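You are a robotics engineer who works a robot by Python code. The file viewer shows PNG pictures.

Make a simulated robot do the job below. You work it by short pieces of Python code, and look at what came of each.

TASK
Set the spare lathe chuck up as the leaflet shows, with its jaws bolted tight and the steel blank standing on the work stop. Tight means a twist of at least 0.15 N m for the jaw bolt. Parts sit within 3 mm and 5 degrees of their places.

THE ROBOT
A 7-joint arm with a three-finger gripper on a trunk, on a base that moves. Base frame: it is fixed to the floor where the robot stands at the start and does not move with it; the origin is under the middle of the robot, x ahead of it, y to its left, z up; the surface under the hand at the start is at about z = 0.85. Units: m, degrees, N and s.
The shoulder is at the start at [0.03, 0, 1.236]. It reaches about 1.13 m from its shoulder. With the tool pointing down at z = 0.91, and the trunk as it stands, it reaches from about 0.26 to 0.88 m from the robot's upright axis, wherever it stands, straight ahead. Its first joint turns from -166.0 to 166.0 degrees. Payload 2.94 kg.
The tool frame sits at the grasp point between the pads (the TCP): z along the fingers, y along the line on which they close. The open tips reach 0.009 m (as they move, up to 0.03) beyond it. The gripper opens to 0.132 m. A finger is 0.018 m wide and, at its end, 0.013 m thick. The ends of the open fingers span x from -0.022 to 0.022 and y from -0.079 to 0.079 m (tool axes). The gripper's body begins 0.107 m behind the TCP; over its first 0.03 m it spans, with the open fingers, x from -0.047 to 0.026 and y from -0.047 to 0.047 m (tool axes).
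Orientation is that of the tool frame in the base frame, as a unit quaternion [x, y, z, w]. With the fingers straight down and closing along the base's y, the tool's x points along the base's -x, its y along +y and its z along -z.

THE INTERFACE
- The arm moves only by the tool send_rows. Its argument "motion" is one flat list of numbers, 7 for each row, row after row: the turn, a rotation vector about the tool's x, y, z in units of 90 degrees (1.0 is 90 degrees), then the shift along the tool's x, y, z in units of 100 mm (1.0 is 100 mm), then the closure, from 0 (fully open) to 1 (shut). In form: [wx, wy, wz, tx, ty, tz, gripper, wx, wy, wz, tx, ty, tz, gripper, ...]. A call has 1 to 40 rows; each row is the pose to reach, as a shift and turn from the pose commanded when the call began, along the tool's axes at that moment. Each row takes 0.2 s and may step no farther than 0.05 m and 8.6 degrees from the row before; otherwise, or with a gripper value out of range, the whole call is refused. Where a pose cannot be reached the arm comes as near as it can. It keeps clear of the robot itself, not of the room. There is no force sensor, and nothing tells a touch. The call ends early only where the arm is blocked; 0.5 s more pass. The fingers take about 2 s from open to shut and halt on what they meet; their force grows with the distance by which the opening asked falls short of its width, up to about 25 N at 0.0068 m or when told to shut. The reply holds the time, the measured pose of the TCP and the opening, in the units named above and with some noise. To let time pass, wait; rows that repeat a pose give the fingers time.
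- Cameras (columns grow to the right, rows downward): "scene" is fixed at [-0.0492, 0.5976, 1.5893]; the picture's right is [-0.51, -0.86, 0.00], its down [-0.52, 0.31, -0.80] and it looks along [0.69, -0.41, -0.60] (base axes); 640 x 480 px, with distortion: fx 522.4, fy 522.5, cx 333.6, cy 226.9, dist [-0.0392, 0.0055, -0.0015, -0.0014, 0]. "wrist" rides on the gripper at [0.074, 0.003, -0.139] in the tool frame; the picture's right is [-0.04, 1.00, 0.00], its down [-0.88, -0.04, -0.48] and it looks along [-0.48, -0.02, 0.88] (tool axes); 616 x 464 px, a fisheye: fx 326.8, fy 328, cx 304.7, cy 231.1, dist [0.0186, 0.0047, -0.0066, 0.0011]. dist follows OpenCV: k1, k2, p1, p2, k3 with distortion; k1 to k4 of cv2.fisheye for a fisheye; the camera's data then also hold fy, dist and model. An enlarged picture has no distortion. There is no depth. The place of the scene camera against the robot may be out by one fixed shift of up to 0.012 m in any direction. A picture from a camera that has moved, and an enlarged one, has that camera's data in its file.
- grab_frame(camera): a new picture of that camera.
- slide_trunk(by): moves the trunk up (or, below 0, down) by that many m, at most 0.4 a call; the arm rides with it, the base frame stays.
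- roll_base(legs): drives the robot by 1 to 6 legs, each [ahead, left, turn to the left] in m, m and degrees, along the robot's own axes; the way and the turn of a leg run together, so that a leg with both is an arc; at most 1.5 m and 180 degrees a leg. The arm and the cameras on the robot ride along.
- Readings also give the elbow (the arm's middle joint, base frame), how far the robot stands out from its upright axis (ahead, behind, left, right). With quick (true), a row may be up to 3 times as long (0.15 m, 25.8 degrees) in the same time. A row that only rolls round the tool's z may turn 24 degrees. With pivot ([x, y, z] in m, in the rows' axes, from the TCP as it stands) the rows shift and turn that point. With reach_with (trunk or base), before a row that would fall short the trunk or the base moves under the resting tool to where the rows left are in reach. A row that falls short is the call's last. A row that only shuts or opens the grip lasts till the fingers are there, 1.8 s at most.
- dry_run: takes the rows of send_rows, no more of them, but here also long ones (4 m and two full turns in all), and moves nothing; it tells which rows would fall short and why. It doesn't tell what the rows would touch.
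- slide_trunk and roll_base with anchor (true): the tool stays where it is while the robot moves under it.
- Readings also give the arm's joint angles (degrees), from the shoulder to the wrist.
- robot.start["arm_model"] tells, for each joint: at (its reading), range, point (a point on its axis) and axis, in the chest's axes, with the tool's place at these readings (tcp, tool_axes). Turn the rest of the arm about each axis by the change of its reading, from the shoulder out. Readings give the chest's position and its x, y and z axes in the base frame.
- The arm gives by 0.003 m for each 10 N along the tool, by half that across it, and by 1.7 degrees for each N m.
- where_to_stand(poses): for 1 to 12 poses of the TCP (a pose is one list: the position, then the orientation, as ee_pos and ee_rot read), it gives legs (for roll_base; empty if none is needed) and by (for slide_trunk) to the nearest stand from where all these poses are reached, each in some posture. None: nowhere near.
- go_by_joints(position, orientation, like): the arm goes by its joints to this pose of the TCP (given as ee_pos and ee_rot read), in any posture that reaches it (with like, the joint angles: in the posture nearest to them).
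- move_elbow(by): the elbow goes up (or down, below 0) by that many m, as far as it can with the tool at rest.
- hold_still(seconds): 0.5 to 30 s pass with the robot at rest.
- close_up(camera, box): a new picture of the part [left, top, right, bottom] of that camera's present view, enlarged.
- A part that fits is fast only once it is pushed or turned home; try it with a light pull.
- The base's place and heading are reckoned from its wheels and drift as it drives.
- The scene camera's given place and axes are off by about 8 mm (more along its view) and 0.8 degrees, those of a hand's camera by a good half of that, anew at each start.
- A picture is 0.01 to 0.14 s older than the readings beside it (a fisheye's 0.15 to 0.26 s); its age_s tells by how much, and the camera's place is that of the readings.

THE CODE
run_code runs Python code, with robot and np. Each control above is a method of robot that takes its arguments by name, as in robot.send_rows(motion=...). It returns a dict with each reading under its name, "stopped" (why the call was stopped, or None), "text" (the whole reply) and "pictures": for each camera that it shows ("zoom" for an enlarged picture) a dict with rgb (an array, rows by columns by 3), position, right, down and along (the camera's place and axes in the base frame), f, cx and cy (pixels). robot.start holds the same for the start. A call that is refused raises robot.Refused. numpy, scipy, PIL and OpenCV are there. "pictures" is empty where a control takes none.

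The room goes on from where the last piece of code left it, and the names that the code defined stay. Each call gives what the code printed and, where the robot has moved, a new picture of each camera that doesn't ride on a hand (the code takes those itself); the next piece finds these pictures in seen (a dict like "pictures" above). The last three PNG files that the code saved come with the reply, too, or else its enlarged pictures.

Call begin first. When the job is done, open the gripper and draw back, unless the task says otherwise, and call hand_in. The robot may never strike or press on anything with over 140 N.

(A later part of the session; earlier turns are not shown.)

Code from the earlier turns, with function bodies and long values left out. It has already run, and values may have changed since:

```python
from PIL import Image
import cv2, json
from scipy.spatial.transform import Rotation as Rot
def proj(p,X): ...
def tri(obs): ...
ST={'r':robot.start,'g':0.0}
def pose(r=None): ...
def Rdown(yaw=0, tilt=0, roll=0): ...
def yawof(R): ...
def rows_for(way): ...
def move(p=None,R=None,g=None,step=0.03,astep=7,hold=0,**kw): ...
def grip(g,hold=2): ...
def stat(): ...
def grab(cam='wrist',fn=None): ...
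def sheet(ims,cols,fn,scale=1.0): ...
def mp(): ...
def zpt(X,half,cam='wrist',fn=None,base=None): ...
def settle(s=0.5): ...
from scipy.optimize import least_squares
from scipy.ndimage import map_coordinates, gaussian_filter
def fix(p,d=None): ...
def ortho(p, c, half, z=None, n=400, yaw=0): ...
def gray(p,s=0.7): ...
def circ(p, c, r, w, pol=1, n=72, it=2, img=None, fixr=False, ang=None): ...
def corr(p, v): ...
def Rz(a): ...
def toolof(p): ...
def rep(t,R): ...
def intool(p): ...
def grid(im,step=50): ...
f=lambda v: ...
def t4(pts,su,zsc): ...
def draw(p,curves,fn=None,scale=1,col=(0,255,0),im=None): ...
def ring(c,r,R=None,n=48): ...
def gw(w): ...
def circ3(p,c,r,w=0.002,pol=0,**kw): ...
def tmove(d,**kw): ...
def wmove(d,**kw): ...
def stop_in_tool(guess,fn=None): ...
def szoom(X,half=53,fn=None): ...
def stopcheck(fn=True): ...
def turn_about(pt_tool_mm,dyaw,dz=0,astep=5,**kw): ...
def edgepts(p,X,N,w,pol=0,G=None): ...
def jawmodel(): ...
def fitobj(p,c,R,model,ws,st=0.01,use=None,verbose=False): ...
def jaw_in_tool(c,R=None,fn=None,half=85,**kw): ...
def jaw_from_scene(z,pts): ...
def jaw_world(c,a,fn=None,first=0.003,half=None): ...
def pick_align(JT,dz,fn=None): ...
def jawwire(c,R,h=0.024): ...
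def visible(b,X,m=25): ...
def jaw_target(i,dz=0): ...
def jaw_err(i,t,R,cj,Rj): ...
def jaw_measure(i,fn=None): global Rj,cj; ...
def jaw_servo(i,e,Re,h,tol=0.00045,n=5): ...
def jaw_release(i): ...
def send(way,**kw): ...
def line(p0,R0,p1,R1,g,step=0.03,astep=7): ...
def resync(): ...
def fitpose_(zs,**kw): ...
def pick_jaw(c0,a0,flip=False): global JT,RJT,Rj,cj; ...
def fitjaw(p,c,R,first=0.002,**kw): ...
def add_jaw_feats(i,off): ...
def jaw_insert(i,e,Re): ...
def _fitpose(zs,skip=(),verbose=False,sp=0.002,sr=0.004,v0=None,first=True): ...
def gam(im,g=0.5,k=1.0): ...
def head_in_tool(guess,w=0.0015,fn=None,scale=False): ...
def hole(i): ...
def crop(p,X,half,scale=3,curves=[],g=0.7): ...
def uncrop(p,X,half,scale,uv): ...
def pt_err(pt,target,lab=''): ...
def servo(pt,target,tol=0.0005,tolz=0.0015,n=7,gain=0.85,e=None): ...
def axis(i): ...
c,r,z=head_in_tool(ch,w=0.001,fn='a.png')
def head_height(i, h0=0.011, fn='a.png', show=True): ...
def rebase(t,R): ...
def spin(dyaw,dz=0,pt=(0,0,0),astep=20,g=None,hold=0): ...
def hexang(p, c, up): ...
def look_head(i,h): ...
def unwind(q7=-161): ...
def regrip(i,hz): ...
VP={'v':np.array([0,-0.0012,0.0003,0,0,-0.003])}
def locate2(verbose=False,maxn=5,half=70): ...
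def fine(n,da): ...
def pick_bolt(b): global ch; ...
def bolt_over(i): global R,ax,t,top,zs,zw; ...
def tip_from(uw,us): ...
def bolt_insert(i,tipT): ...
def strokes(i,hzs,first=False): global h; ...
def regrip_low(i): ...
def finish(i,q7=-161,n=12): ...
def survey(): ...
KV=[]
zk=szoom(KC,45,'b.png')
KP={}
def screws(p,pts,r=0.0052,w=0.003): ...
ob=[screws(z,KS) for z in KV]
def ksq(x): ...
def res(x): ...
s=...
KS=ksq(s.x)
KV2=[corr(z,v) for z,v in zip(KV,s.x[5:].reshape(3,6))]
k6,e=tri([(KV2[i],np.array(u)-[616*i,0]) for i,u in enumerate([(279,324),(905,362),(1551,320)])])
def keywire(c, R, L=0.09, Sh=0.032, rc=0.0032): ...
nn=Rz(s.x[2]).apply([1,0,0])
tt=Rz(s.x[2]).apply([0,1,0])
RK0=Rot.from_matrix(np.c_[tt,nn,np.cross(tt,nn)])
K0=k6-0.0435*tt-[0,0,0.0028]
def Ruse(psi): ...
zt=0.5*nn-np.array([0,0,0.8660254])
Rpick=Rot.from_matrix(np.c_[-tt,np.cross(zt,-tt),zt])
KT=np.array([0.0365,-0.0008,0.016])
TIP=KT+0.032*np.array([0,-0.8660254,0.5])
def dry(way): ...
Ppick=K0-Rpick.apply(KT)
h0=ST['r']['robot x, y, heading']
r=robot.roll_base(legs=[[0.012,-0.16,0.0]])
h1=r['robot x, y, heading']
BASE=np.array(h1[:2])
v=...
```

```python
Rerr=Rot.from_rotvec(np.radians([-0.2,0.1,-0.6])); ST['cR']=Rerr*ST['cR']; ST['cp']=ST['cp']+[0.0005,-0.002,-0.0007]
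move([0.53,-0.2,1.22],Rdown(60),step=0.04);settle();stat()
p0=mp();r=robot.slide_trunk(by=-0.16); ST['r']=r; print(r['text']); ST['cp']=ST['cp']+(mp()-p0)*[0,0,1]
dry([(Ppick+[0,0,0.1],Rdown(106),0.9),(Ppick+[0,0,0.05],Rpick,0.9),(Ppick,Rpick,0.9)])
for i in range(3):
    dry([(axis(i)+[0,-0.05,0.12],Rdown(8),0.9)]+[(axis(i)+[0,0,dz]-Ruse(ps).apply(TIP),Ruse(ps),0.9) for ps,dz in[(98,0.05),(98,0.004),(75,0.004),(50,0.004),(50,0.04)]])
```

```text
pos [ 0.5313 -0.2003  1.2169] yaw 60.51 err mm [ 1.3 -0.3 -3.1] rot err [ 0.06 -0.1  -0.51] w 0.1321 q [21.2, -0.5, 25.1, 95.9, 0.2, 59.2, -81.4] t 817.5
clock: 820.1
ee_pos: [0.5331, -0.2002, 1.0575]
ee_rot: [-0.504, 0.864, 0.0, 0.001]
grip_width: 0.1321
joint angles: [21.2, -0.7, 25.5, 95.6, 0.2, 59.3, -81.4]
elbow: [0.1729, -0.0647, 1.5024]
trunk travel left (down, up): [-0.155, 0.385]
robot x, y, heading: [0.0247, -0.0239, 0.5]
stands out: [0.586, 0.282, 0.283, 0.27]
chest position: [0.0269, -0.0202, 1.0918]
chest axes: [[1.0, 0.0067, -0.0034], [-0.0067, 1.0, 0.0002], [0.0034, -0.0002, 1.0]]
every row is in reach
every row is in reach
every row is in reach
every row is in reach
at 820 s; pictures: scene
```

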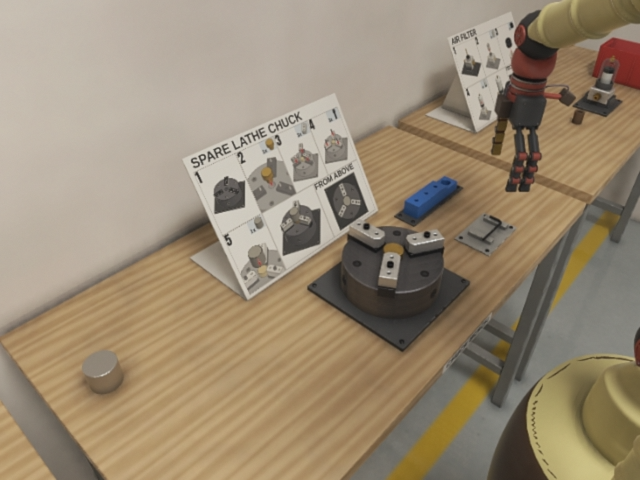

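```python
K0=K0-0.0008*tt; KL,KSH=0.0908,0.0323
def kw_(c,R): return keywire(c,R,KL,KSH)
VK={'v':VP['v'].copy()+[-0.002,0,0,0,0,0]}
def locateK(verbose=False):
    b=grab(); bf=fix(b); b0=corr(bf,VK['v']); zs=[]
    for X in KS:
        if visible(b0,X,15): zs.append(fix(zpt(X,55,base=b0)))
    best=None
    for d in [(0,0),(0.002,0),(-0.002,0),(0,0.002),(0,-0.002)]:
        v=VK['v']+np.r_[d,0,0,0,0]
        for w in (0.003,0.001):
            ob=[(z,j,u) for z in zs for j,u,r in screws(corr(z,v),KS,r=0.00505,w=w)]
            if not ob: break
            f=lambda v:np.r_[np.concatenate([(proj(corr(z,v),KS[j])-u)/(z['f']*0.0005) for z,j,u in ob]),(v-VK['v'])[:3]/0.002,(v-VK['v'])[3:]/0.002]
            s=least_squares(f,v,x_scale=1e-3,loss='soft_l1');v=s.x
        n=len(set(j for z,j,u in ob))
        if best is None or n>best[0]: best=(n,v)
        if n>=3: break
    n,v=best
    if verbose: print(n,v[:3]*1000,np.degrees(v[3:]))
    assert n>=2
    p=corr(bf,v); p['nfeat']=n; t,R=toolof(p); VK['v']=0.6*VK['v']+0.4*v; return t,R,p,v
move(Ppick+[0,0,0.12],Rdown(106),g=gw(0.0145));
move(Ppick+Rpick.apply([0,0,-0.035]),Rpick,step=0.015);settle();stat()
t,R,p,v=locateK(True);rep(t,R); print('key corner in tool',R.inv().apply(K0-t)*1000)
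z=corr(fix(zpt(K0+tt*0.035,110,base=p)),v); draw(z,kw_(K0,RK0),'a.png',1.5,im=cv2.resize(gam(z['rgb'],0.75),None,fx=1.5,fy=1.5,interpolation=cv2.INTER_CUBIC))
szoom(K0+tt*0.035,45,'b.png');
```

```text
pos [ 0.532  -0.2589  0.9127] yaw 106.59 err mm [ 1.92  0.42 -4.25] rot err [-0.14 -0.55 -0.44] w 0.0144 q [38.9, -26.5, 76.1, 79.4, 39.7, 40.0, -173.8] t 825.3
2 [-0.5671 -5.0067 -0.8823] [-0.0165 -0.0055 -0.282 ]
true [ 0.5313 -0.2652  0.9146] true-cmd [ 1.21 -5.84 -2.36] rot [0.01 0.19 0.33] read-cmd [ 1.9  0.4 -4.2]
key corner in tool [31.5497 -2.3914 49.059 ]
at 825 s; pictures: scene, a.png, b.png
```

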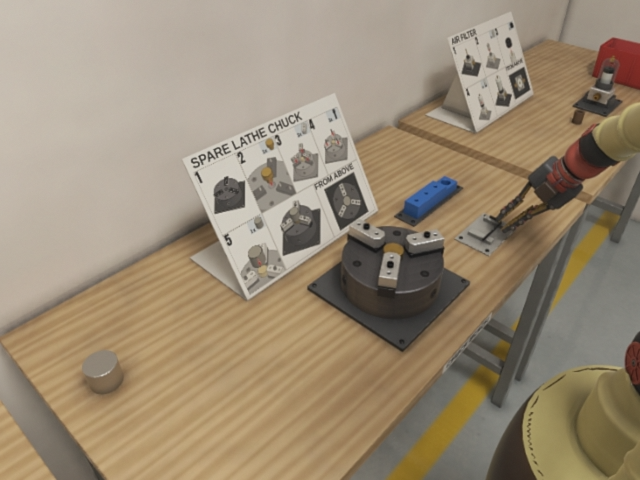

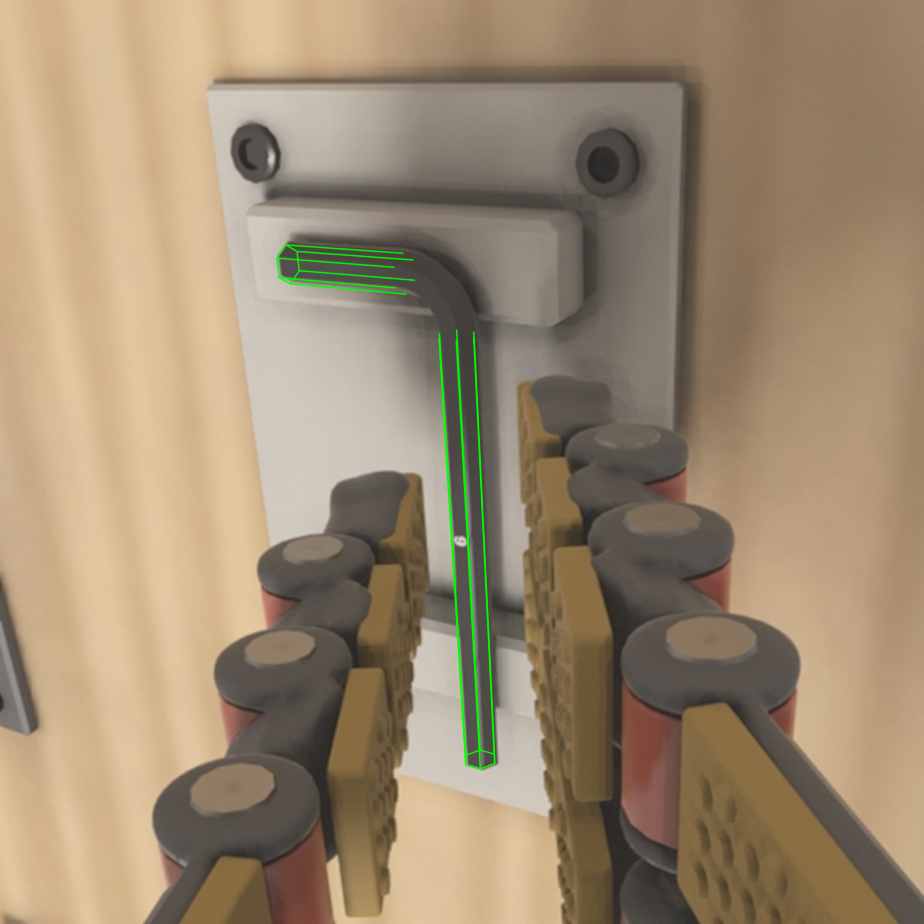

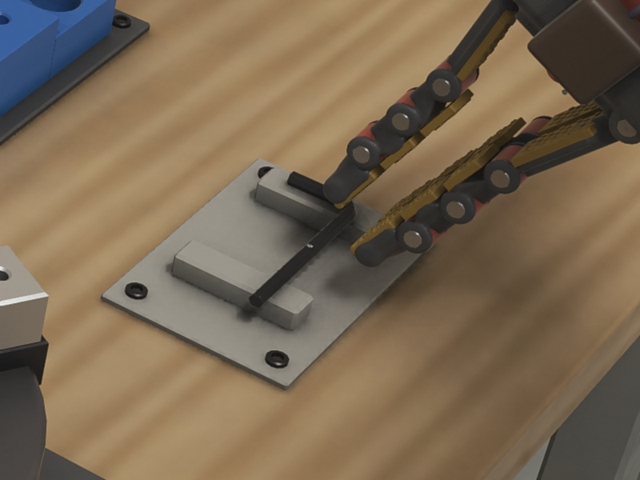

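```python
move(ST['cp']+[0,0,0.03],step=0.01); move(ST['cp']+[0,0,0.14],step=0.03);settle()
p0=mp();r=robot.slide_trunk(by=-0.11); ST['r']=r; ST['cp']=ST['cp']+(mp()-p0)*[0,0,1]; stat(); print(r['elbow'],r['trunk travel left (down, up)'])
from scipy.spatial import ConvexHull
KRC=0.0032
def keysamples(p,c,R,rng=(0.012,0.088)):
    out=[]; hx=np.array([(KRC*np.cos(a),KRC*np.sin(a)) for a in np.radians(np.arange(0,360,60))])
    for arm in (0,1):
        mk=(lambda s_,a,b:[s_,a,b]) if arm==0 else (lambda s_,a,b:[a,s_,b]); Ln=KL if arm==0 else KSH
        for s_ in (np.linspace(*rng,40) if arm==0 else np.linspace(0.012,KSH-0.001,24)):
            Q=np.array([mk(s_,a,b) for a,b in hx]); U=proj(p,c+R.apply(Q)); d=proj(p,c+R.apply(mk(s_+0.001,0,0)))-proj(p,c+R.apply(mk(s_,0,0))); n=np.array([-d[1],d[0]]);n/=np.linalg.norm(n)
            out+=[(Q[(U@n).argmax()],n,arm),(Q[(U@n).argmin()],-n,arm)]
        Q=np.array([mk(Ln,a,b) for a,b in hx]); U=proj(p,c+R.apply(Q)); d=proj(p,c+R.apply(mk(Ln+0.001,0,0)))-U.mean(0); d/=np.linalg.norm(d)
        for k in range(6):
            e=U[(k+1)%6]-U[k]; n=np.array([-e[1],e[0]]);n/=np.linalg.norm(n)+1e-9
            if n@((U[k]+U[(k+1)%6])/2-U.mean(0))<0: n=-n
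            if n@d>0.3 and np.linalg.norm(e)>3:
                for f in (0.25,0.4,0.5,0.6,0.75): out.append((Q[k]*(1-f)+Q[(k+1)%6]*f,n,2+arm))
    return np.array([o[0] for o in out]),np.array([o[1] for o in out]),np.array([o[2] for o in out])
def fitkey(ps,c,R,ws=(0.002,0.001,0.0006,0.0004),sp=0.003,sr=0.03,verbose=True,rng=(0.012,0.088)):
    c0,R0=c,R
    for w in ws:
        ob=[]
        for p in ps:
            Q,N,K=keysamples(p,c,R,rng); U=proj(p,c+R.apply(Q)); pxm=p['f']/((c-p['position'])@p['along']); t=np.linspace(-1,1,31)*w*pxm
            G=np.log(gray(p)+15); S_=U[:,None]+N[:,None]*t[None,:,None]; I=map_coordinates(G,[S_[...,1].ravel(),S_[...,0].ravel()],order=3,cval=np.nan).reshape(len(U),-1)
            g=np.gradient(I,axis=1)/(t[1]-t[0]); ok=np.isfinite(g).all(1); g=np.nan_to_num(g); k=g.argmax(1); ok&=(k>0)&(k<30)&(g.max(1)>0.05); k=np.clip(k,1,29); i=np.arange(len(U))
            den=g[i,k-1]-2*g[i,k]+g[i,k+1]; d=t[k]+np.clip(0.5*(g[i,k-1]-g[i,k+1])/np.where(den<0,den,-1),-1,1)*(t[1]-t[0])
            ob.append((p,Q[ok],N[ok],(U+N*d[:,None])[ok],K[ok],pxm))
        def f(x):
            c1=c+x[:3];R1=Rot.from_rotvec(x[3:])*R
            return np.r_[np.concatenate([((proj(p,c1+R1.apply(Q)).reshape(-1,2)-E)*N).sum(1)/pxm/0.0001 for p,Q,N,E,K,pxm in ob]),(c1-c0)/sp,(R1*R0.inv()).as_rotvec()/sr]
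        s=least_squares(f,np.zeros(6),loss='cauchy',f_scale=max(1,w/0.0005),x_scale=1e-3); c=c+s.x[:3];R=Rot.from_rotvec(s.x[3:])*R
    K=np.concatenate([o[4] for o in ob]); e=s.fun[:-6]*0.1
    if verbose: print('  key fit',{int(k):(int((np.abs(e[K==k])<0.2).sum()),round(float(np.median(e[K==k])),2)) for k in sorted(set(K))})
    return c,R
c,R=fitkey(KV2,K0,RK0); print((c-K0)*1000,np.degrees((RK0.inv()*R).as_rotvec()))
```

```text
Traceback (most recent call last):
  File "code89", line 2, in <module>
    move(ST['cp']+[0,0,0.03],step=0.01); move(ST['cp']+[0,0,0.14],step=0.03);settle()
    ~~~~^^^^^^^^^^^^^^^^^^^^^^^^^^^^^^^
  File "code5", line 33, in move
    w=line(ST['cp'],ST['cR'],p,R,g,step,astep); w+=[w[-1]]*hold
  File "code44", line 18, in line
    assert abs(q7-dy+daz)<=171.5,('q7',q7-dy+daz)
           ^^^^^^^^^^^^^^^^^^^^^
AssertionError: ('q7', np.float64(186.2))
at 825 s; pictures: none, as the robot has not moved
```

```python
def line(p0,R0,p1,R1,g,step=0.03,astep=7):
    p0=np.array(p0,float);p1=np.array(p1,float)
    dy=(yawof(R1)-yawof(R0)+180)%360-180; q7=ST['r']['joint angles'][6]
    if abs(dy)>20 and R0.apply([0,0,1])[2]<-0.97 and R1.apply([0,0,1])[2]<-0.97:
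        daz=np.degrees(np.arctan2(p1[1]-BASE[1],p1[0]-BASE[0])-np.arctan2(p0[1]-BASE[1],p0[0]-BASE[0]))
        assert abs(q7-dy+daz)<=171.5,('q7',q7-dy+daz)
    rv=((Rz(dy)*R0).inv()*R1).as_rotvec()
    n=max(1,int(np.ceil(max(np.linalg.norm(p1-p0)/step,(abs(dy)+np.degrees(np.linalg.norm(rv)))/astep)-1e-9)))
    return [(p0+(p1-p0)*k/n,Rz(dy*k/n)*R0*Rot.from_rotvec(rv*k/n),g) for k in range(1,n+1)]
move(ST['cp']+[0,0,0.03],step=0.01); move(ST['cp']+[0,0,0.14],step=0.03);settle()
p0=mp();r=robot.slide_trunk(by=-0.11); ST['r']=r; ST['cp']=ST['cp']+(mp()-p0)*[0,0,1]; stat(); print(r['elbow'],r['trunk travel left (down, up)'])
KRC=0.0032
def keysamples(p,c,R,rng=(0.012,0.088)):
    out=[]; hx=np.array([(KRC*np.cos(a),KRC*np.sin(a)) for a in np.radians(np.arange(0,360,60))])
    for arm in (0,1):
        mk=(lambda s_,a,b:[s_,a,b]) if arm==0 else (lambda s_,a,b:[a,s_,b]); Ln=KL if arm==0 else KSH
        for s_ in (np.linspace(*rng,40) if arm==0 else np.linspace(0.012,KSH-0.001,24)):
            Q=np.array([mk(s_,a,b) for a,b in hx]); U=proj(p,c+R.apply(Q)); d=proj(p,c+R.apply(mk(s_+0.001,0,0)))-proj(p,c+R.apply(mk(s_,0,0))); n=np.array([-d[1],d[0]]);n/=np.linalg.norm(n)
            out+=[(Q[(U@n).argmax()],n,arm),(Q[(U@n).argmin()],-n,arm)]
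        Q=np.array([mk(Ln,a,b) for a,b in hx]); U=proj(p,c+R.apply(Q)); d=proj(p,c+R.apply(mk(Ln+0.001,0,0)))-U.mean(0); d/=np.linalg.norm(d)
        for k in range(6):
            e=U[(k+1)%6]-U[k]; n=np.array([-e[1],e[0]]);n/=np.linalg.norm(n)+1e-9
            if n@((U[k]+U[(k+1)%6])/2-U.mean(0))<0: n=-n
            if n@d>0.3 and np.linalg.norm(e)>3:
                for f in (0.25,0.4,0.5,0.6,0.75): out.append((Q[k]*(1-f)+Q[(k+1)%6]*f,n,2+arm))
    return np.array([o[0] for o in out]),np.array([o[1] for o in out]),np.array([o[2] for o in out])
def fitkey(ps,c,R,ws=(0.002,0.001,0.0006,0.0004),sp=0.003,sr=0.03,verbose=True,rng=(0.012,0.088)):
    c0,R0=c,R
    for w in ws:
        ob=[]
        for p in ps:
            Q,N,K=keysamples(p,c,R,rng); U=proj(p,c+R.apply(Q)); pxm=p['f']/((c-p['position'])@p['along']); t=np.linspace(-1,1,31)*w*pxm
            G=np.log(gray(p)+15); S_=U[:,None]+N[:,None]*t[None,:,None]; I=map_coordinates(G,[S_[...,1].ravel(),S_[...,0].ravel()],order=3,cval=np.nan).reshape(len(U),-1)
            g=np.gradient(I,axis=1)/(t[1]-t[0]); ok=np.isfinite(g).all(1); g=np.nan_to_num(g); k=g.argmax(1); ok&=(k>0)&(k<30)&(g.max(1)>0.05); k=np.clip(k,1,29); i=np.arange(len(U))
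            den=g[i,k-1]-2*g[i,k]+g[i,k+1]; d=t[k]+np.clip(0.5*(g[i,k-1]-g[i,k+1])/np.where(den<0,den,-1),-1,1)*(t[1]-t[0])
            if ok.any(): ob.append((p,Q[ok],N[ok],(U+N*d[:,None])[ok],K[ok],pxm))
        def f(x):
            c1=c+x[:3];R1=Rot.from_rotvec(x[3:])*R
            return np.r_[np.concatenate([((proj(p,c1+R1.apply(Q)).reshape(-1,2)-E)*N).sum(1)/pxm/0.0001 for p,Q,N,E,K,pxm in ob]),(c1-c0)/sp,(R1*R0.inv()).as_rotvec()/sr]
        s=least_squares(f,np.zeros(6),loss='cauchy',f_scale=max(1,w/0.0005),x_scale=1e-3); c=c+s.x[:3];R=Rot.from_rotvec(s.x[3:])*R
    K=np.concatenate([o[4] for o in ob]); e=s.fun[:-6]*0.1
    if verbose: print('  key fit',{int(k):(int((np.abs(e[K==k])<0.2).sum()),round(float(np.median(e[K==k])),2)) for k in sorted(set(K))})
    return c,R
c,R=fitkey(KV2,K0,RK0); print((c-K0)*1000,np.degrees((RK0.inv()*R).as_rotvec()))
```

```text
pos [ 0.5284 -0.258   0.9733] yaw 106.59 err mm [-1.68  1.32 -5.05] rot err [-0.14 -0.55 -0.44] w 0.0144 q [39.1, -32.7, 66.8, 75.0, 29.5, 56.6, -158.8] t 830.5
[0.0833, -0.0475, 1.3034] [-0.016, 0.524]
  key fit {0: (203, 0.03), 1: (124, 0.02), 2: (0, -0.32), 3: (30, -0.15)}
[-0.02   -0.2667 -1.1419] [-0.6644  0.4568 -0.1117]
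at 831 s; pictures: scene
```

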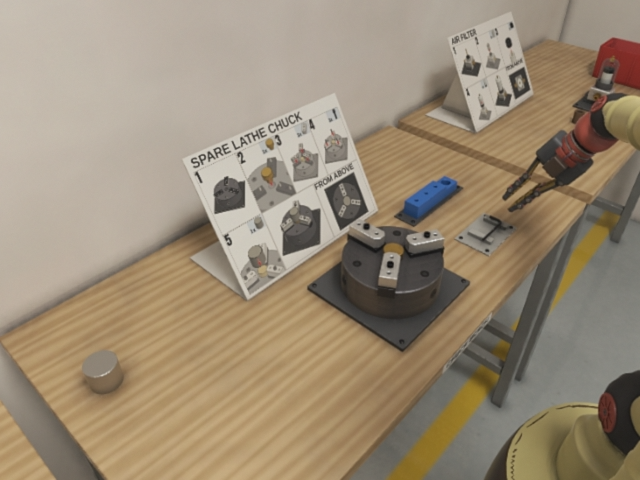

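```python
KL,KSH=0.0905,0.03215; K0=np.array([c[0],c[1],0.8724]); Ppick=K0-Rpick.apply(KT)
RKT=Rpick.inv()*RK0
def key_in_tool(c,R,fn='a.png',ws=(0.003,0.0015,0.0006,0.0004),sp=0.003,sr=0.01):
    b=fix(grab()); t,Rt=toolof(b)
    zs=[intool(zpt(t+Rt.apply(c+R.apply(x)),hf,base=b)) for x,hf in[([0.012,0.012,0],60),([0.065,0,0],65)]]
    c,R=fitkey(zs,c,R,ws=ws,sp=sp,sr=sr)
    if fn: sheet([draw(z,kw_(c,R),im=gam(z['rgb'],0.7)) for z in zs],2,fn)
    print('  key in tool',(c*1000).round(2),'rot',np.degrees((R*RKT.inv()).as_rotvec()).round(2)); return c,R,zs
off=np.array([-0.001,0.0055,0.002])
move(Ppick+Rpick.apply([0,0,-0.06])+off,Rpick,step=0.015);move(Ppick+Rpick.apply([0,0,-0.025])+off,step=0.008);settle();stat()
t,R,p,v=locateK(True);rep(t,R); ck=R.inv().apply(K0-t);print(ck*1000)
ck,Rk,_=key_in_tool(ck,R.inv()*RK0,sp=0.002,sr=0.004)
```

```text
pos [ 0.5344 -0.2519  0.9038] yaw 106.59 err mm [ 0.31  1.57 -5.71] rot err [-0.14 -0.55 -0.44] w 0.0144 q [38.1, -32.1, 71.7, 77.3, 32.4, 49.4, -162.9] t 834.1
3 [-1.191  -4.8673  1.2647] [-0.0245  0.0611 -0.2484]
true [ 0.5329 -0.2594  0.905 ] true-cmd [-1.19 -5.97 -4.54] rot [0.   0.38 0.44] read-cmd [ 0.3  1.6 -5.7]
[36.8937 -4.0443 39.692 ]
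  key fit {0: (103, -0.05), 1: (47, 0.01), 2: (10, 0.02), 3: (15, -0.01)}
  key in tool [37.42 -3.92 35.64] rot [-0.3   0.43  0.19]
at 834 s; pictures: scene, a.png
```

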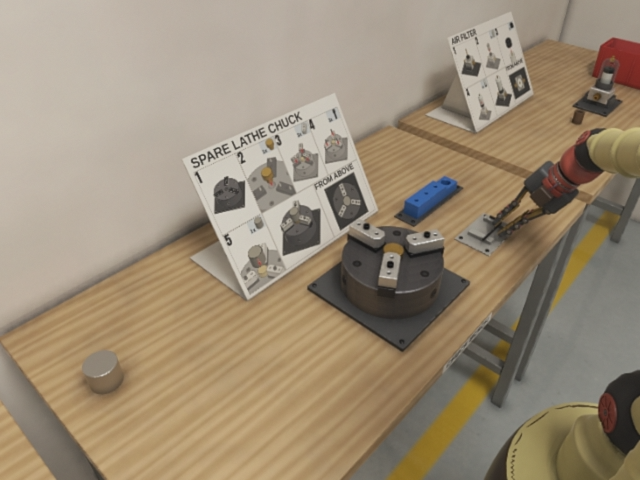

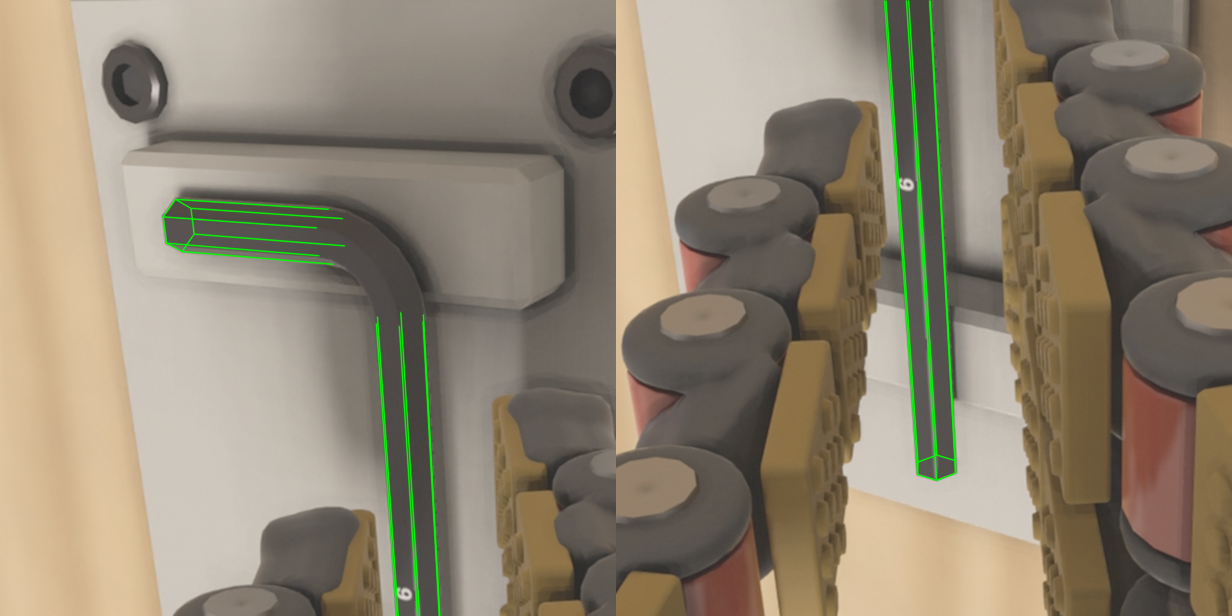

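```python
def padpts(w):
    zt=np.interp(w,[0,0.013,0.039],[0.0215,0.0233,0.0249])
    return [np.array([[0.009,-w/2-0.0008,zt-0.02],[0.009,-w/2-0.0008,zt],[-0.009,-w/2-0.0008,zt],[-0.009,-w/2-0.0008,zt-0.02]])]+[np.array([[a,w/2-0.0008,zt-0.02],[a,w/2-0.0008,zt],[b,w/2-0.0008,zt],[b,w/2-0.0008,zt-0.02]]) for a,b in[(0.022,0.004),(-0.004,-0.022)]]
zs=szoom(K0+tt*0.035,40)
t2=K0-R.apply(ck)
X=K0+tt*0.035
sheet([crop(zs,X,110,4,[tq+R.apply(q) for q in padpts(0.0144)]+kw_(K0,RK0)+[ring(q,0.005) for q in KS]) for tq in (t,t2)],2,'a.png')
```

```text
at 834 s; pictures: a.png
```

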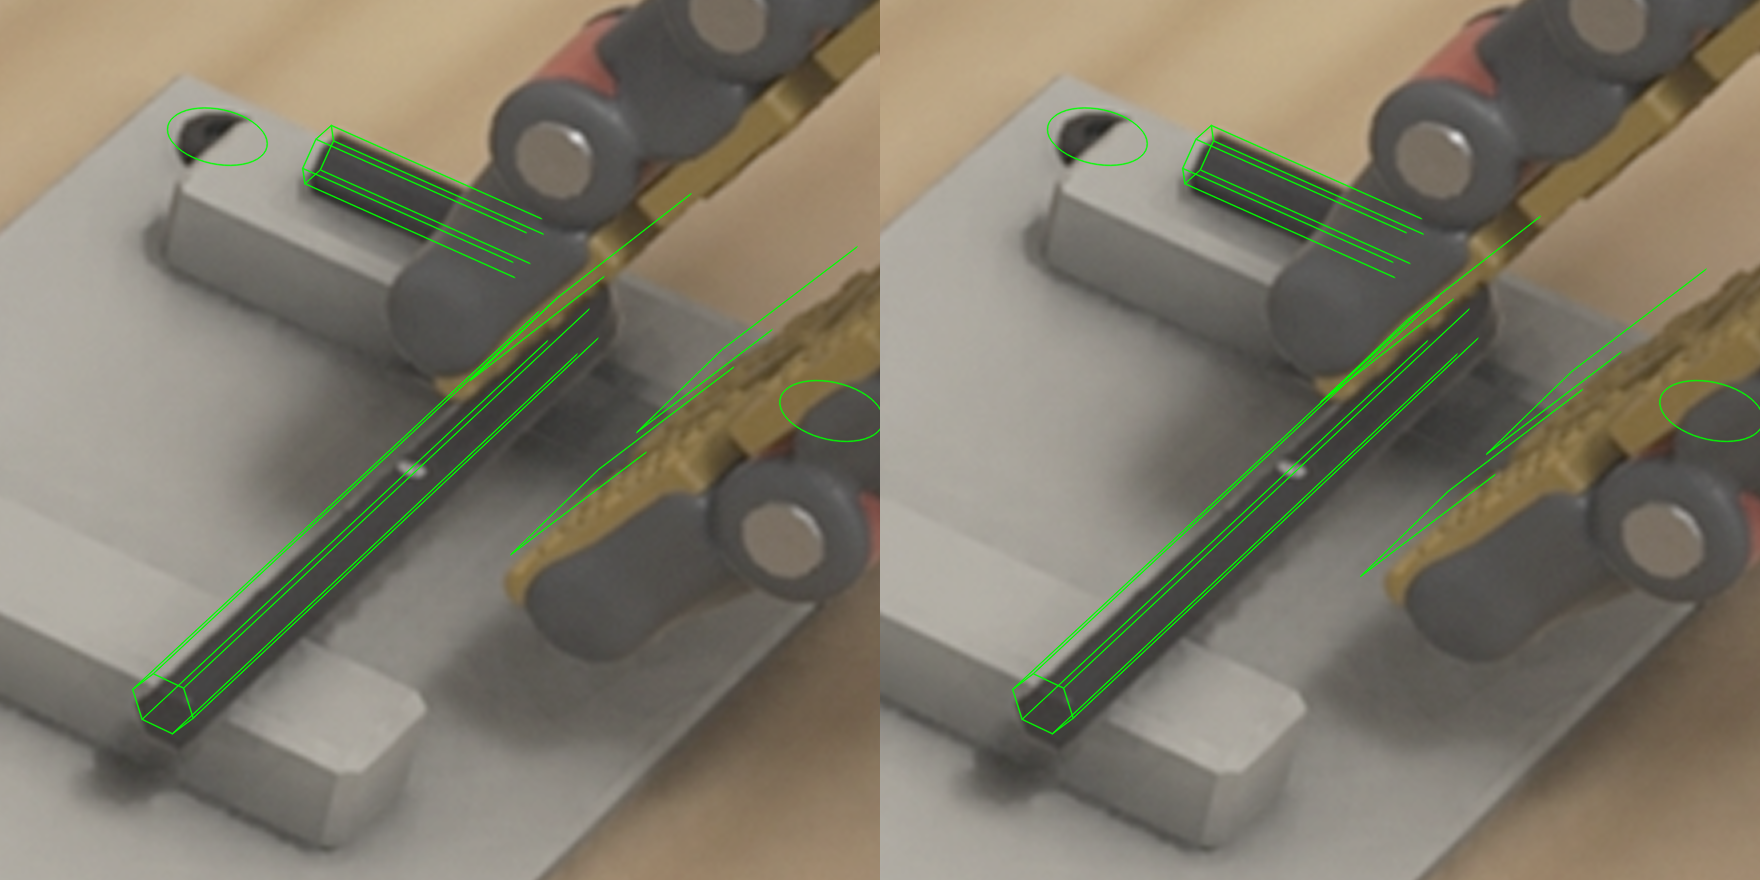

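```python
ck=np.array([0.0372,-0.004,0.037])
move(g=gw(0.0125))
tmove((ck-KT)*1000*[1,1,0]+[0,0,8],step=0.004);settle()
t,R,p,v=locateK(); print('by screws',R.inv().apply(K0-t)*1000)
ck,Rk,_=key_in_tool(KT+[0,0,0.013],R.inv()*RK0,sp=0.002,sr=0.002)
zs=szoom(K0+tt*0.035,40); Image.fromarray(crop(zs,K0+tt*0.035,110,4,[K0-R.apply(ck)+R.apply(q) for q in padpts(0.0125)]+kw_(K0,RK0))).save('b.png')
```

```text
by screws [35.9725 -0.8199 30.8596]
  key fit {0: (92, -0.05), 1: (24, 0.0), 2: (10, 0.02), 3: (6, -0.04)}
  key in tool [37.16 -0.71 27.63] rot [-1.    0.39  0.14]
at 837 s; pictures: scene, a.png, b.png
```

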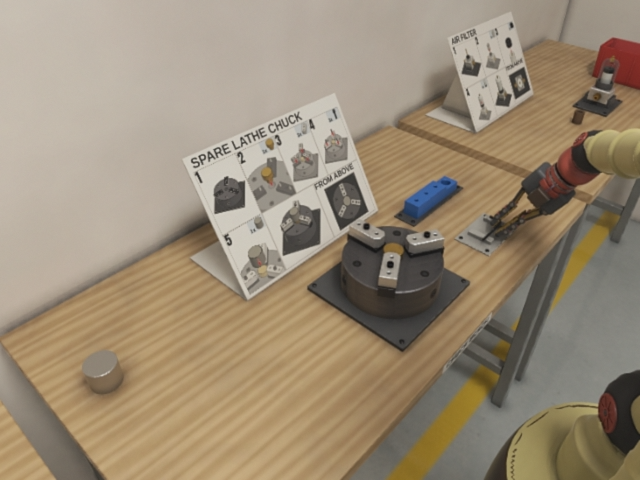

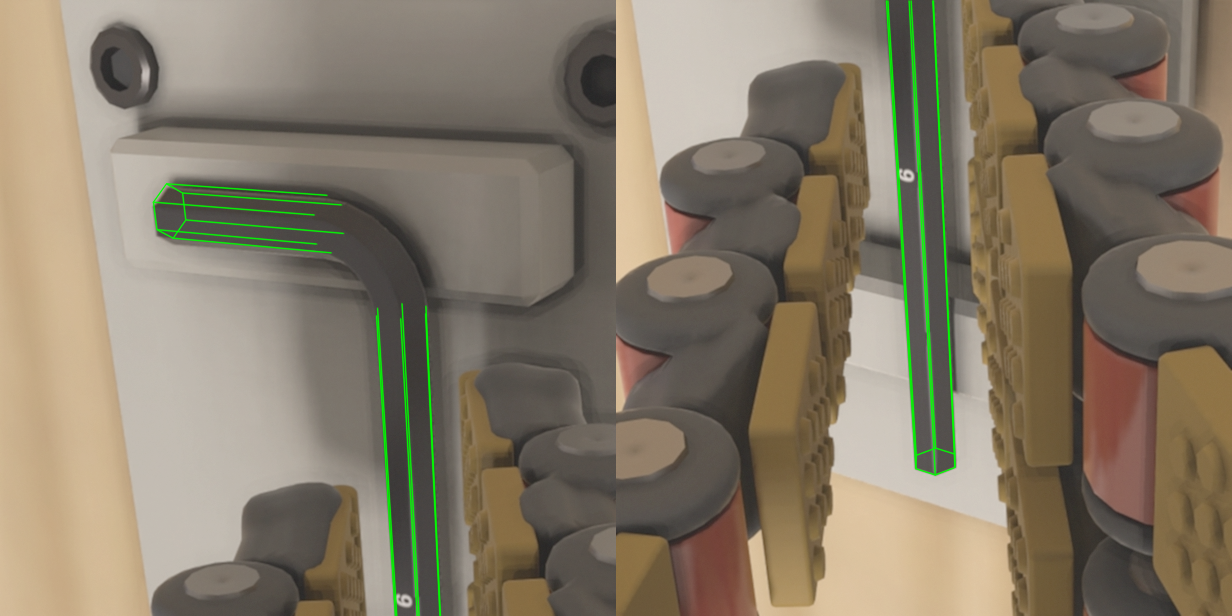

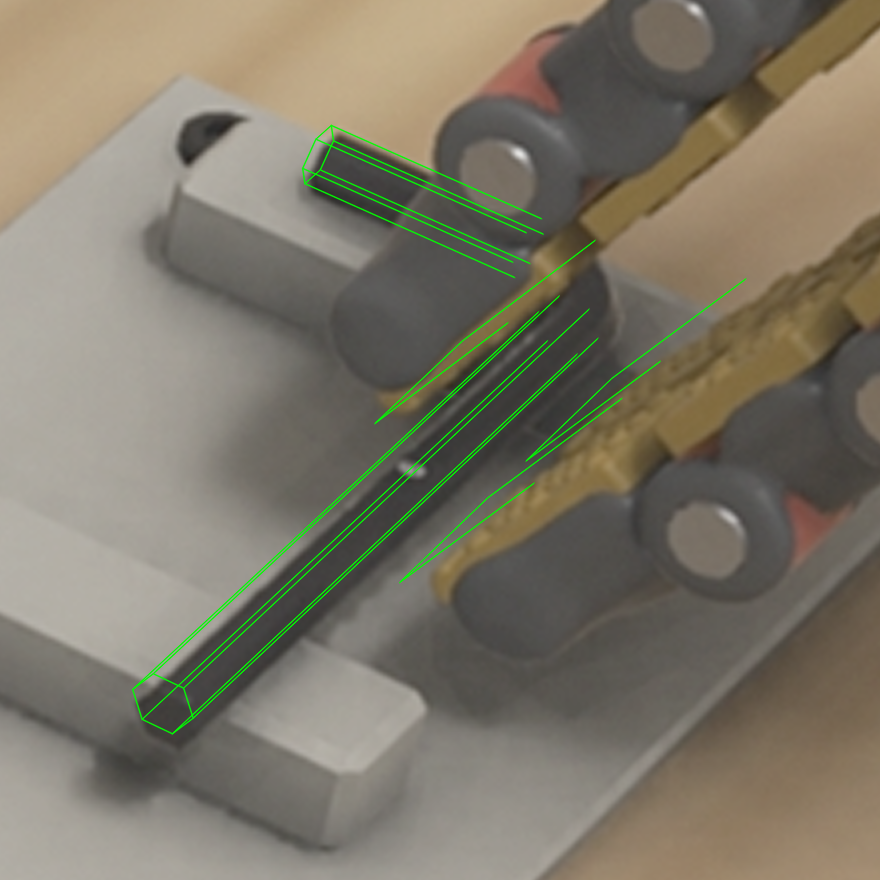

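```python
tmove([0,0,13.5],step=0.003);settle();stat()
t,R,p,v=locateK(); print('by screws',R.inv().apply(K0-t)*1000); rep(t,R)
ck,Rk,_=key_in_tool(KT+[0,0,-0.001],R.inv()*RK0,sp=0.002,sr=0.002)
zs=szoom(K0+tt*0.035,40); Image.fromarray(crop(zs,K0+tt*0.035,110,4)).save('b.png')
```

```text
pos [ 0.5469 -0.2496  0.8875] yaw 106.67 err mm [-0.38  0.8  -4.99] rot err [ 0.12 -0.61 -0.52] w 0.0124 q [37.1, -30.4, 72.8, 76.4, 33.7, 47.4, -163.6] t 838.5
by screws [36.8249 -0.3404 12.5661]
true [ 0.5488 -0.2548  0.8832] true-cmd [ 1.52 -4.36 -9.3 ] rot [ 0.26 -0.26  0.33] read-cmd [-0.4  0.8 -5. ]
  key fit {0: (86, -0.05), 1: (24, 0.0), 2: (10, 0.02), 3: (6, -0.03)}
  key in tool [37.34 -1.18 14.78] rot [-0.95  0.36  0.13]
at 838 s; pictures: scene, a.png, b.png
```

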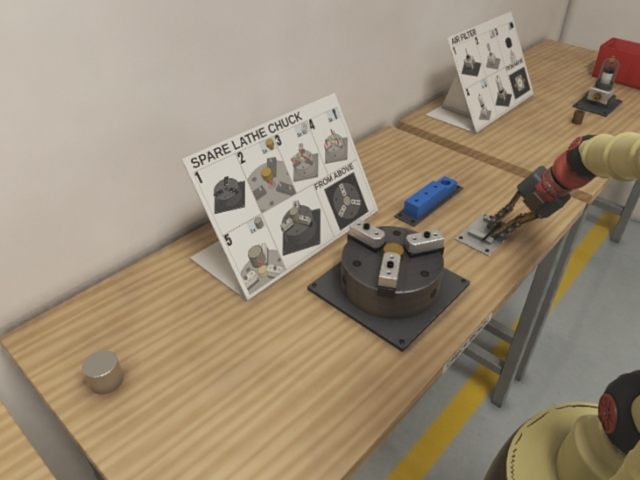

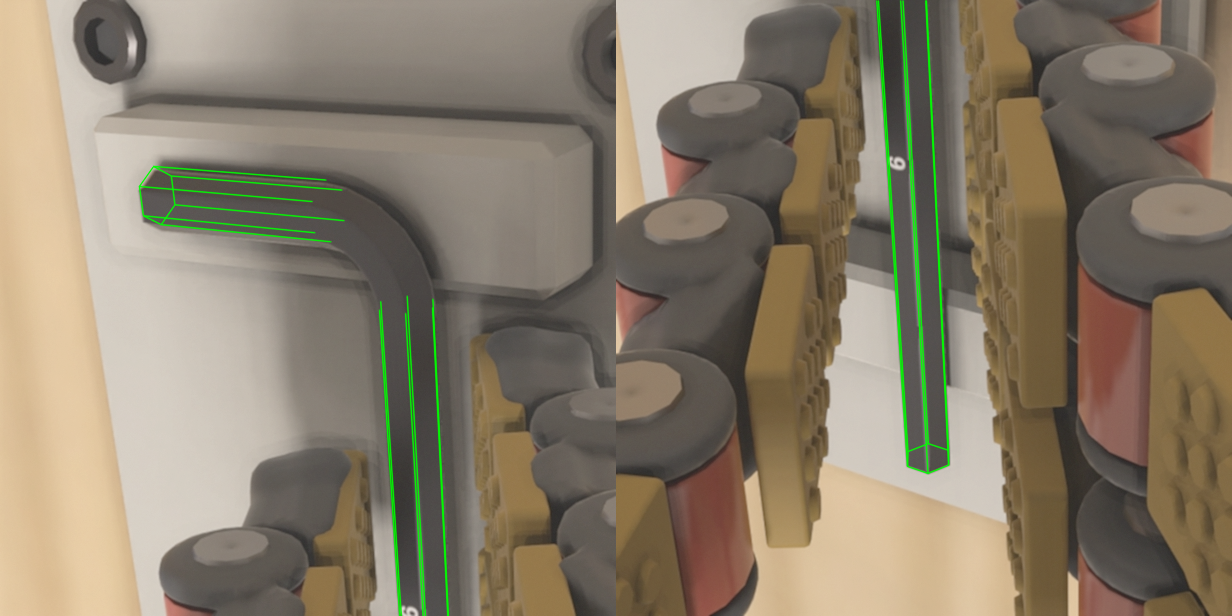

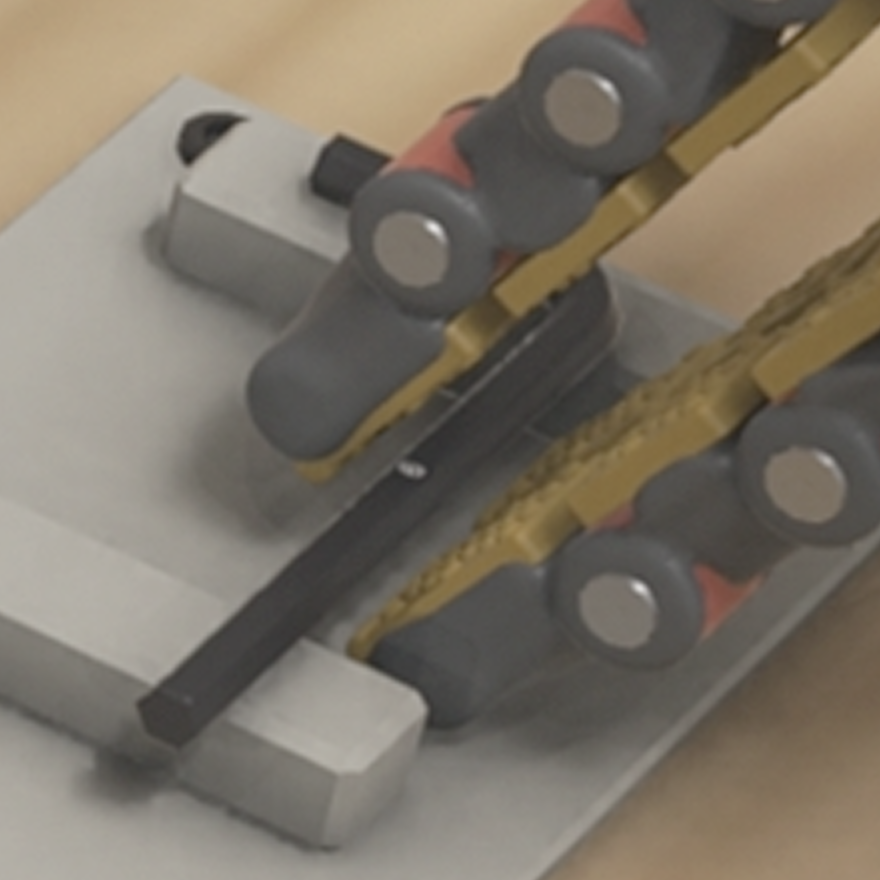

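```python
grip(1.0,hold=2);settle();stat()
KPICK=dict(cp=ST['cp'].copy(),cR=ST['cR'],read=pose(),cam=grab())
ck,Rk,zs_=key_in_tool(ck,Rk,sp=0.002,sr=0.01,ws=(0.0015,0.0006,0.0004)); KPICK['key']=(ck,Rk); KPICK['z']=zs_
wmove([0,0,12],step=0.003);settle();stat()
ck,Rk,_=key_in_tool(ck,Rk,sp=0.002,sr=0.01,ws=(0.0015,0.0006,0.0004))
wmove([0,0,60],step=0.01);settle();stat()
ck,Rk,_=key_in_tool(ck,Rk,sp=0.002,sr=0.01,ws=(0.0015,0.0006,0.0004))
szoom(K0+tt*0.035+[0,0,0.04],50,'b.png');
```

```text
pos [ 0.5465 -0.2494  0.8875] yaw 106.63 err mm [-0.78  1.   -4.99] rot err [ 0.29 -0.75 -0.48] w 0.0063 q [37.1, -30.3, 72.7, 76.3, 33.6, 47.5, -163.5] t 840.3
  key fit {0: (66, -0.02), 1: (24, 0.0), 2: (10, 0.01), 3: (6, -0.02)}
  key in tool [37.51 -0.72 14.96] rot [-0.8   0.27  0.04]
pos [ 0.5463 -0.2513  0.8973] yaw 106.65 err mm [-0.98 -0.9  -7.19] rot err [ 0.21 -0.68 -0.5 ] w 0.0063 q [37.1, -30.3, 71.8, 76.1, 33.0, 48.5, -162.6] t 842.1
  key fit {0: (74, -0.04), 1: (25, -0.04), 2: (10, 0.01), 3: (14, -0.03)}
  key in tool [36.9  -0.7  15.29] rot [-0.52  0.55  0.05]
pos [ 0.5467 -0.2486  0.9581] yaw 106.47 err mm [-0.58  1.8  -6.39] rot err [ 0.21 -0.64 -0.34] w 0.0063 q [37.0, -30.9, 66.9, 75.0, 30.3, 54.0, -158.1] t 844.1
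  key fit {0: (77, -0.04), 1: (48, -0.11), 2: (10, 0.01), 3: (15, 0.01)}
  key in tool [36.82 -0.73 15.07] rot [-0.52  0.75  0.02]
at 844 s; pictures: scene, a.png, b.png
```

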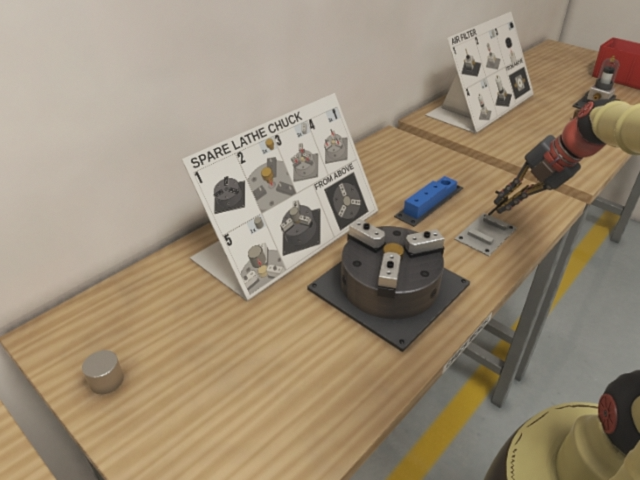

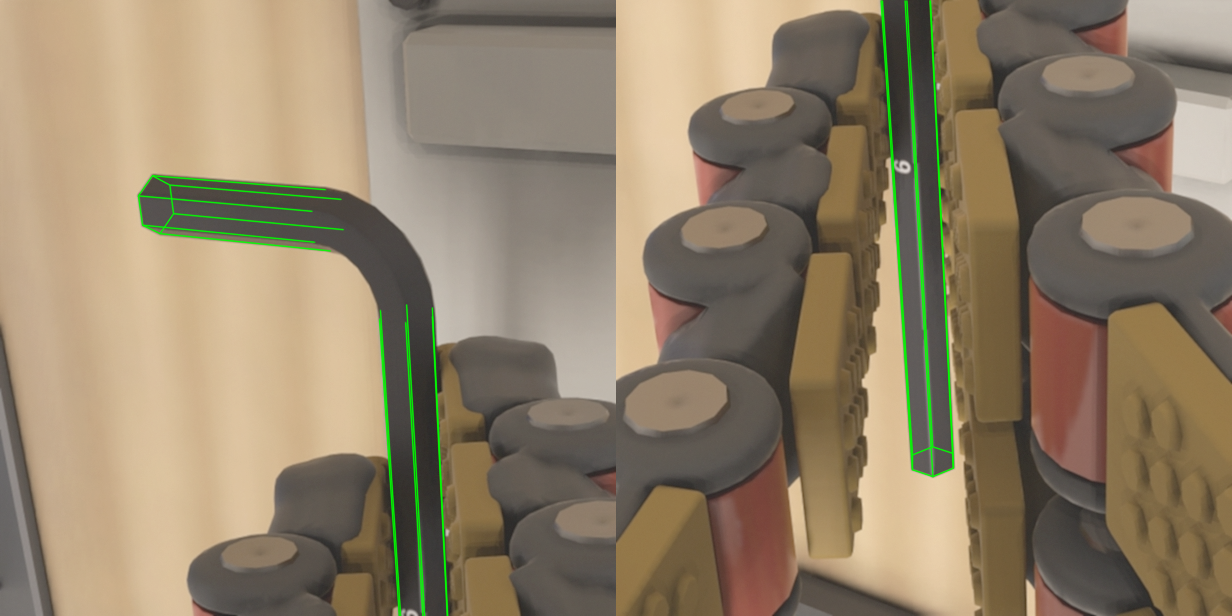

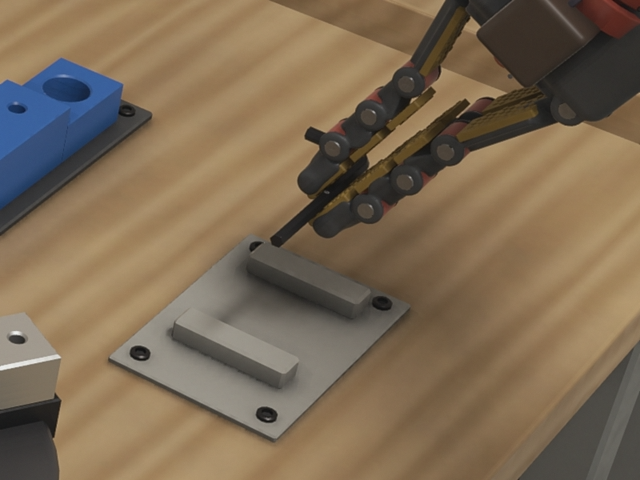

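```python
move([0.54,-0.22,1.08],Rdown(106),step=0.03); move([0.55,-0.12,1.10],Rdown(8));settle();stat()
for i in range(3):
    dry([(axis(i)+[0,-0.05,0.12],Rdown(8),1.0)]+[(axis(i)+[0,0,dz]-Ruse(ps).apply(TIP),Ruse(ps),1.0) for ps,dz in[(98,0.05),(98,0.004),(75,0.004),(50,0.004),(50,0.04)]])
ik=2
tipk=ck+Rk.apply([0,KSH,0]); print(tipk*1000)
def Rkey(psi):
    # tool orientation that sets the short arm straight down and the long arm along psi-90
    e1=Rz(psi-90).apply([1,0,0]); e2=np.array([0,0,-1.]); return Rot.from_matrix(np.c_[e1,e2,np.cross(e1,e2)])*Rk.inv()
R=Rkey(98); move(axis(ik)+[0,0,0.07]-R.apply(tipk)-[0,-0.005,0],R,step=0.02,astep=6);settle();stat(); print(ST['r']['elbow'])
grab(fn='a.png');
```

```text
pos [ 0.5474 -0.1187  1.0943] yaw 8.83 err mm [-2.6  1.3 -5.7] rot err [ 0.12 -0.11 -0.83] w 0.0063 q [11.7, -15.4, 44.3, 63.3, 0.0, 87.5, -20.1] t 849.9
every row is in reach
every row is in reach
every row is in reach
[ 37.0458 -28.43    31.3985]
pos [ 0.5592 -0.0061  1.0777] yaw 8.70 err mm [-2.51 -0.14 -6.1 ] rot err [-0.09  0.47 -0.33] w 0.0063 q [22.3, -3.5, 46.0, 66.0, 50.6, 103.9, -32.5] t 852.9
[0.2089, -0.0822, 1.31]
at 853 s; pictures: scene, a.png
```

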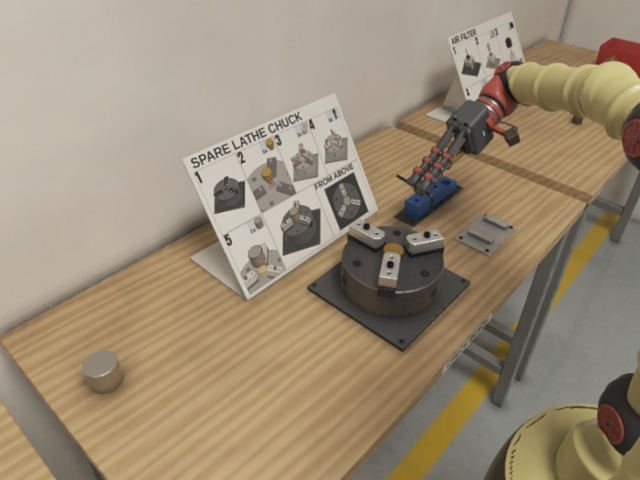

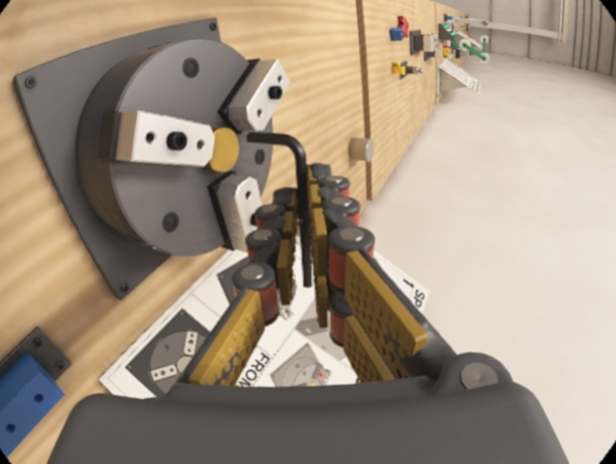

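```python
wmove([0,0,-35],step=0.01);settle()
t,R,p,v=locate2(True);rep(t,R)
def key_world(t,R,p,v,ws=(0.003,0.0015,0.0006,0.0004),fn='a.png',i=None,sp=0.003,sr=0.02):
    c=t+R.apply(ck); Rw=R*Rk; tp=c+Rw.apply([0,KSH,0])
    zw=[corr(fix(zpt(c+Rw.apply(x),hf,base=p)),v) for x,hf in[([0.004,0.024,0],56),([0.065,0,0],65)]]
    zs=szoom(c+Rw.apply([0.03,0.015,0]),53)
    c,Rw=fitkey(zw+[zs],c,Rw,ws=ws,sp=sp,sr=sr); tp=c+Rw.apply([0,KSH,0])
    cv=kw_(c,Rw)+([ring(axis(i)+[0,0,0.0075],0.00375)] if i is not None else [])
    if fn: sheet([draw(zw[0],cv,scale=1.4,im=cv2.resize(gam(zw[0]['rgb'],0.65),None,fx=1.4,fy=1.4,interpolation=cv2.INTER_CUBIC)),crop(zs,c+Rw.apply([0.02,0.02,0]),143,3,cv)],2,fn)
    return R.inv().apply(c-t),R.inv()*Rw,zw,zs
c2,R2,zw,zs=key_world(t,R,p,v,i=ik); print(c2*1000,np.degrees((R2*RKT.inv()).as_rotvec()),(c2+R2.apply([0,KSH,0]))*1000)
```

```text
['s0', 'jo2', 's1', 's2', 'ji2', 's0', 'sp2'] rms 5.56 [-2.587  -1.9851  1.9691] [-0.0551  0.0157 -0.3385]
true [ 0.5572 -0.0071  1.0452] true-cmd [-4.49 -1.1  -3.56] rot [-0.02 -0.06  0.25] read-cmd [-2.6  2.5 -6.7]
  key fit {0: (101, -0.02), 1: (69, -0.0), 2: (5, -0.29), 3: (25, 0.04)}
[36.3803 -0.7341 17.4794] [1.068  0.0187 0.0882] [ 36.4286 -28.8716  33.0326]
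at 855 s; pictures: scene, a.png
```

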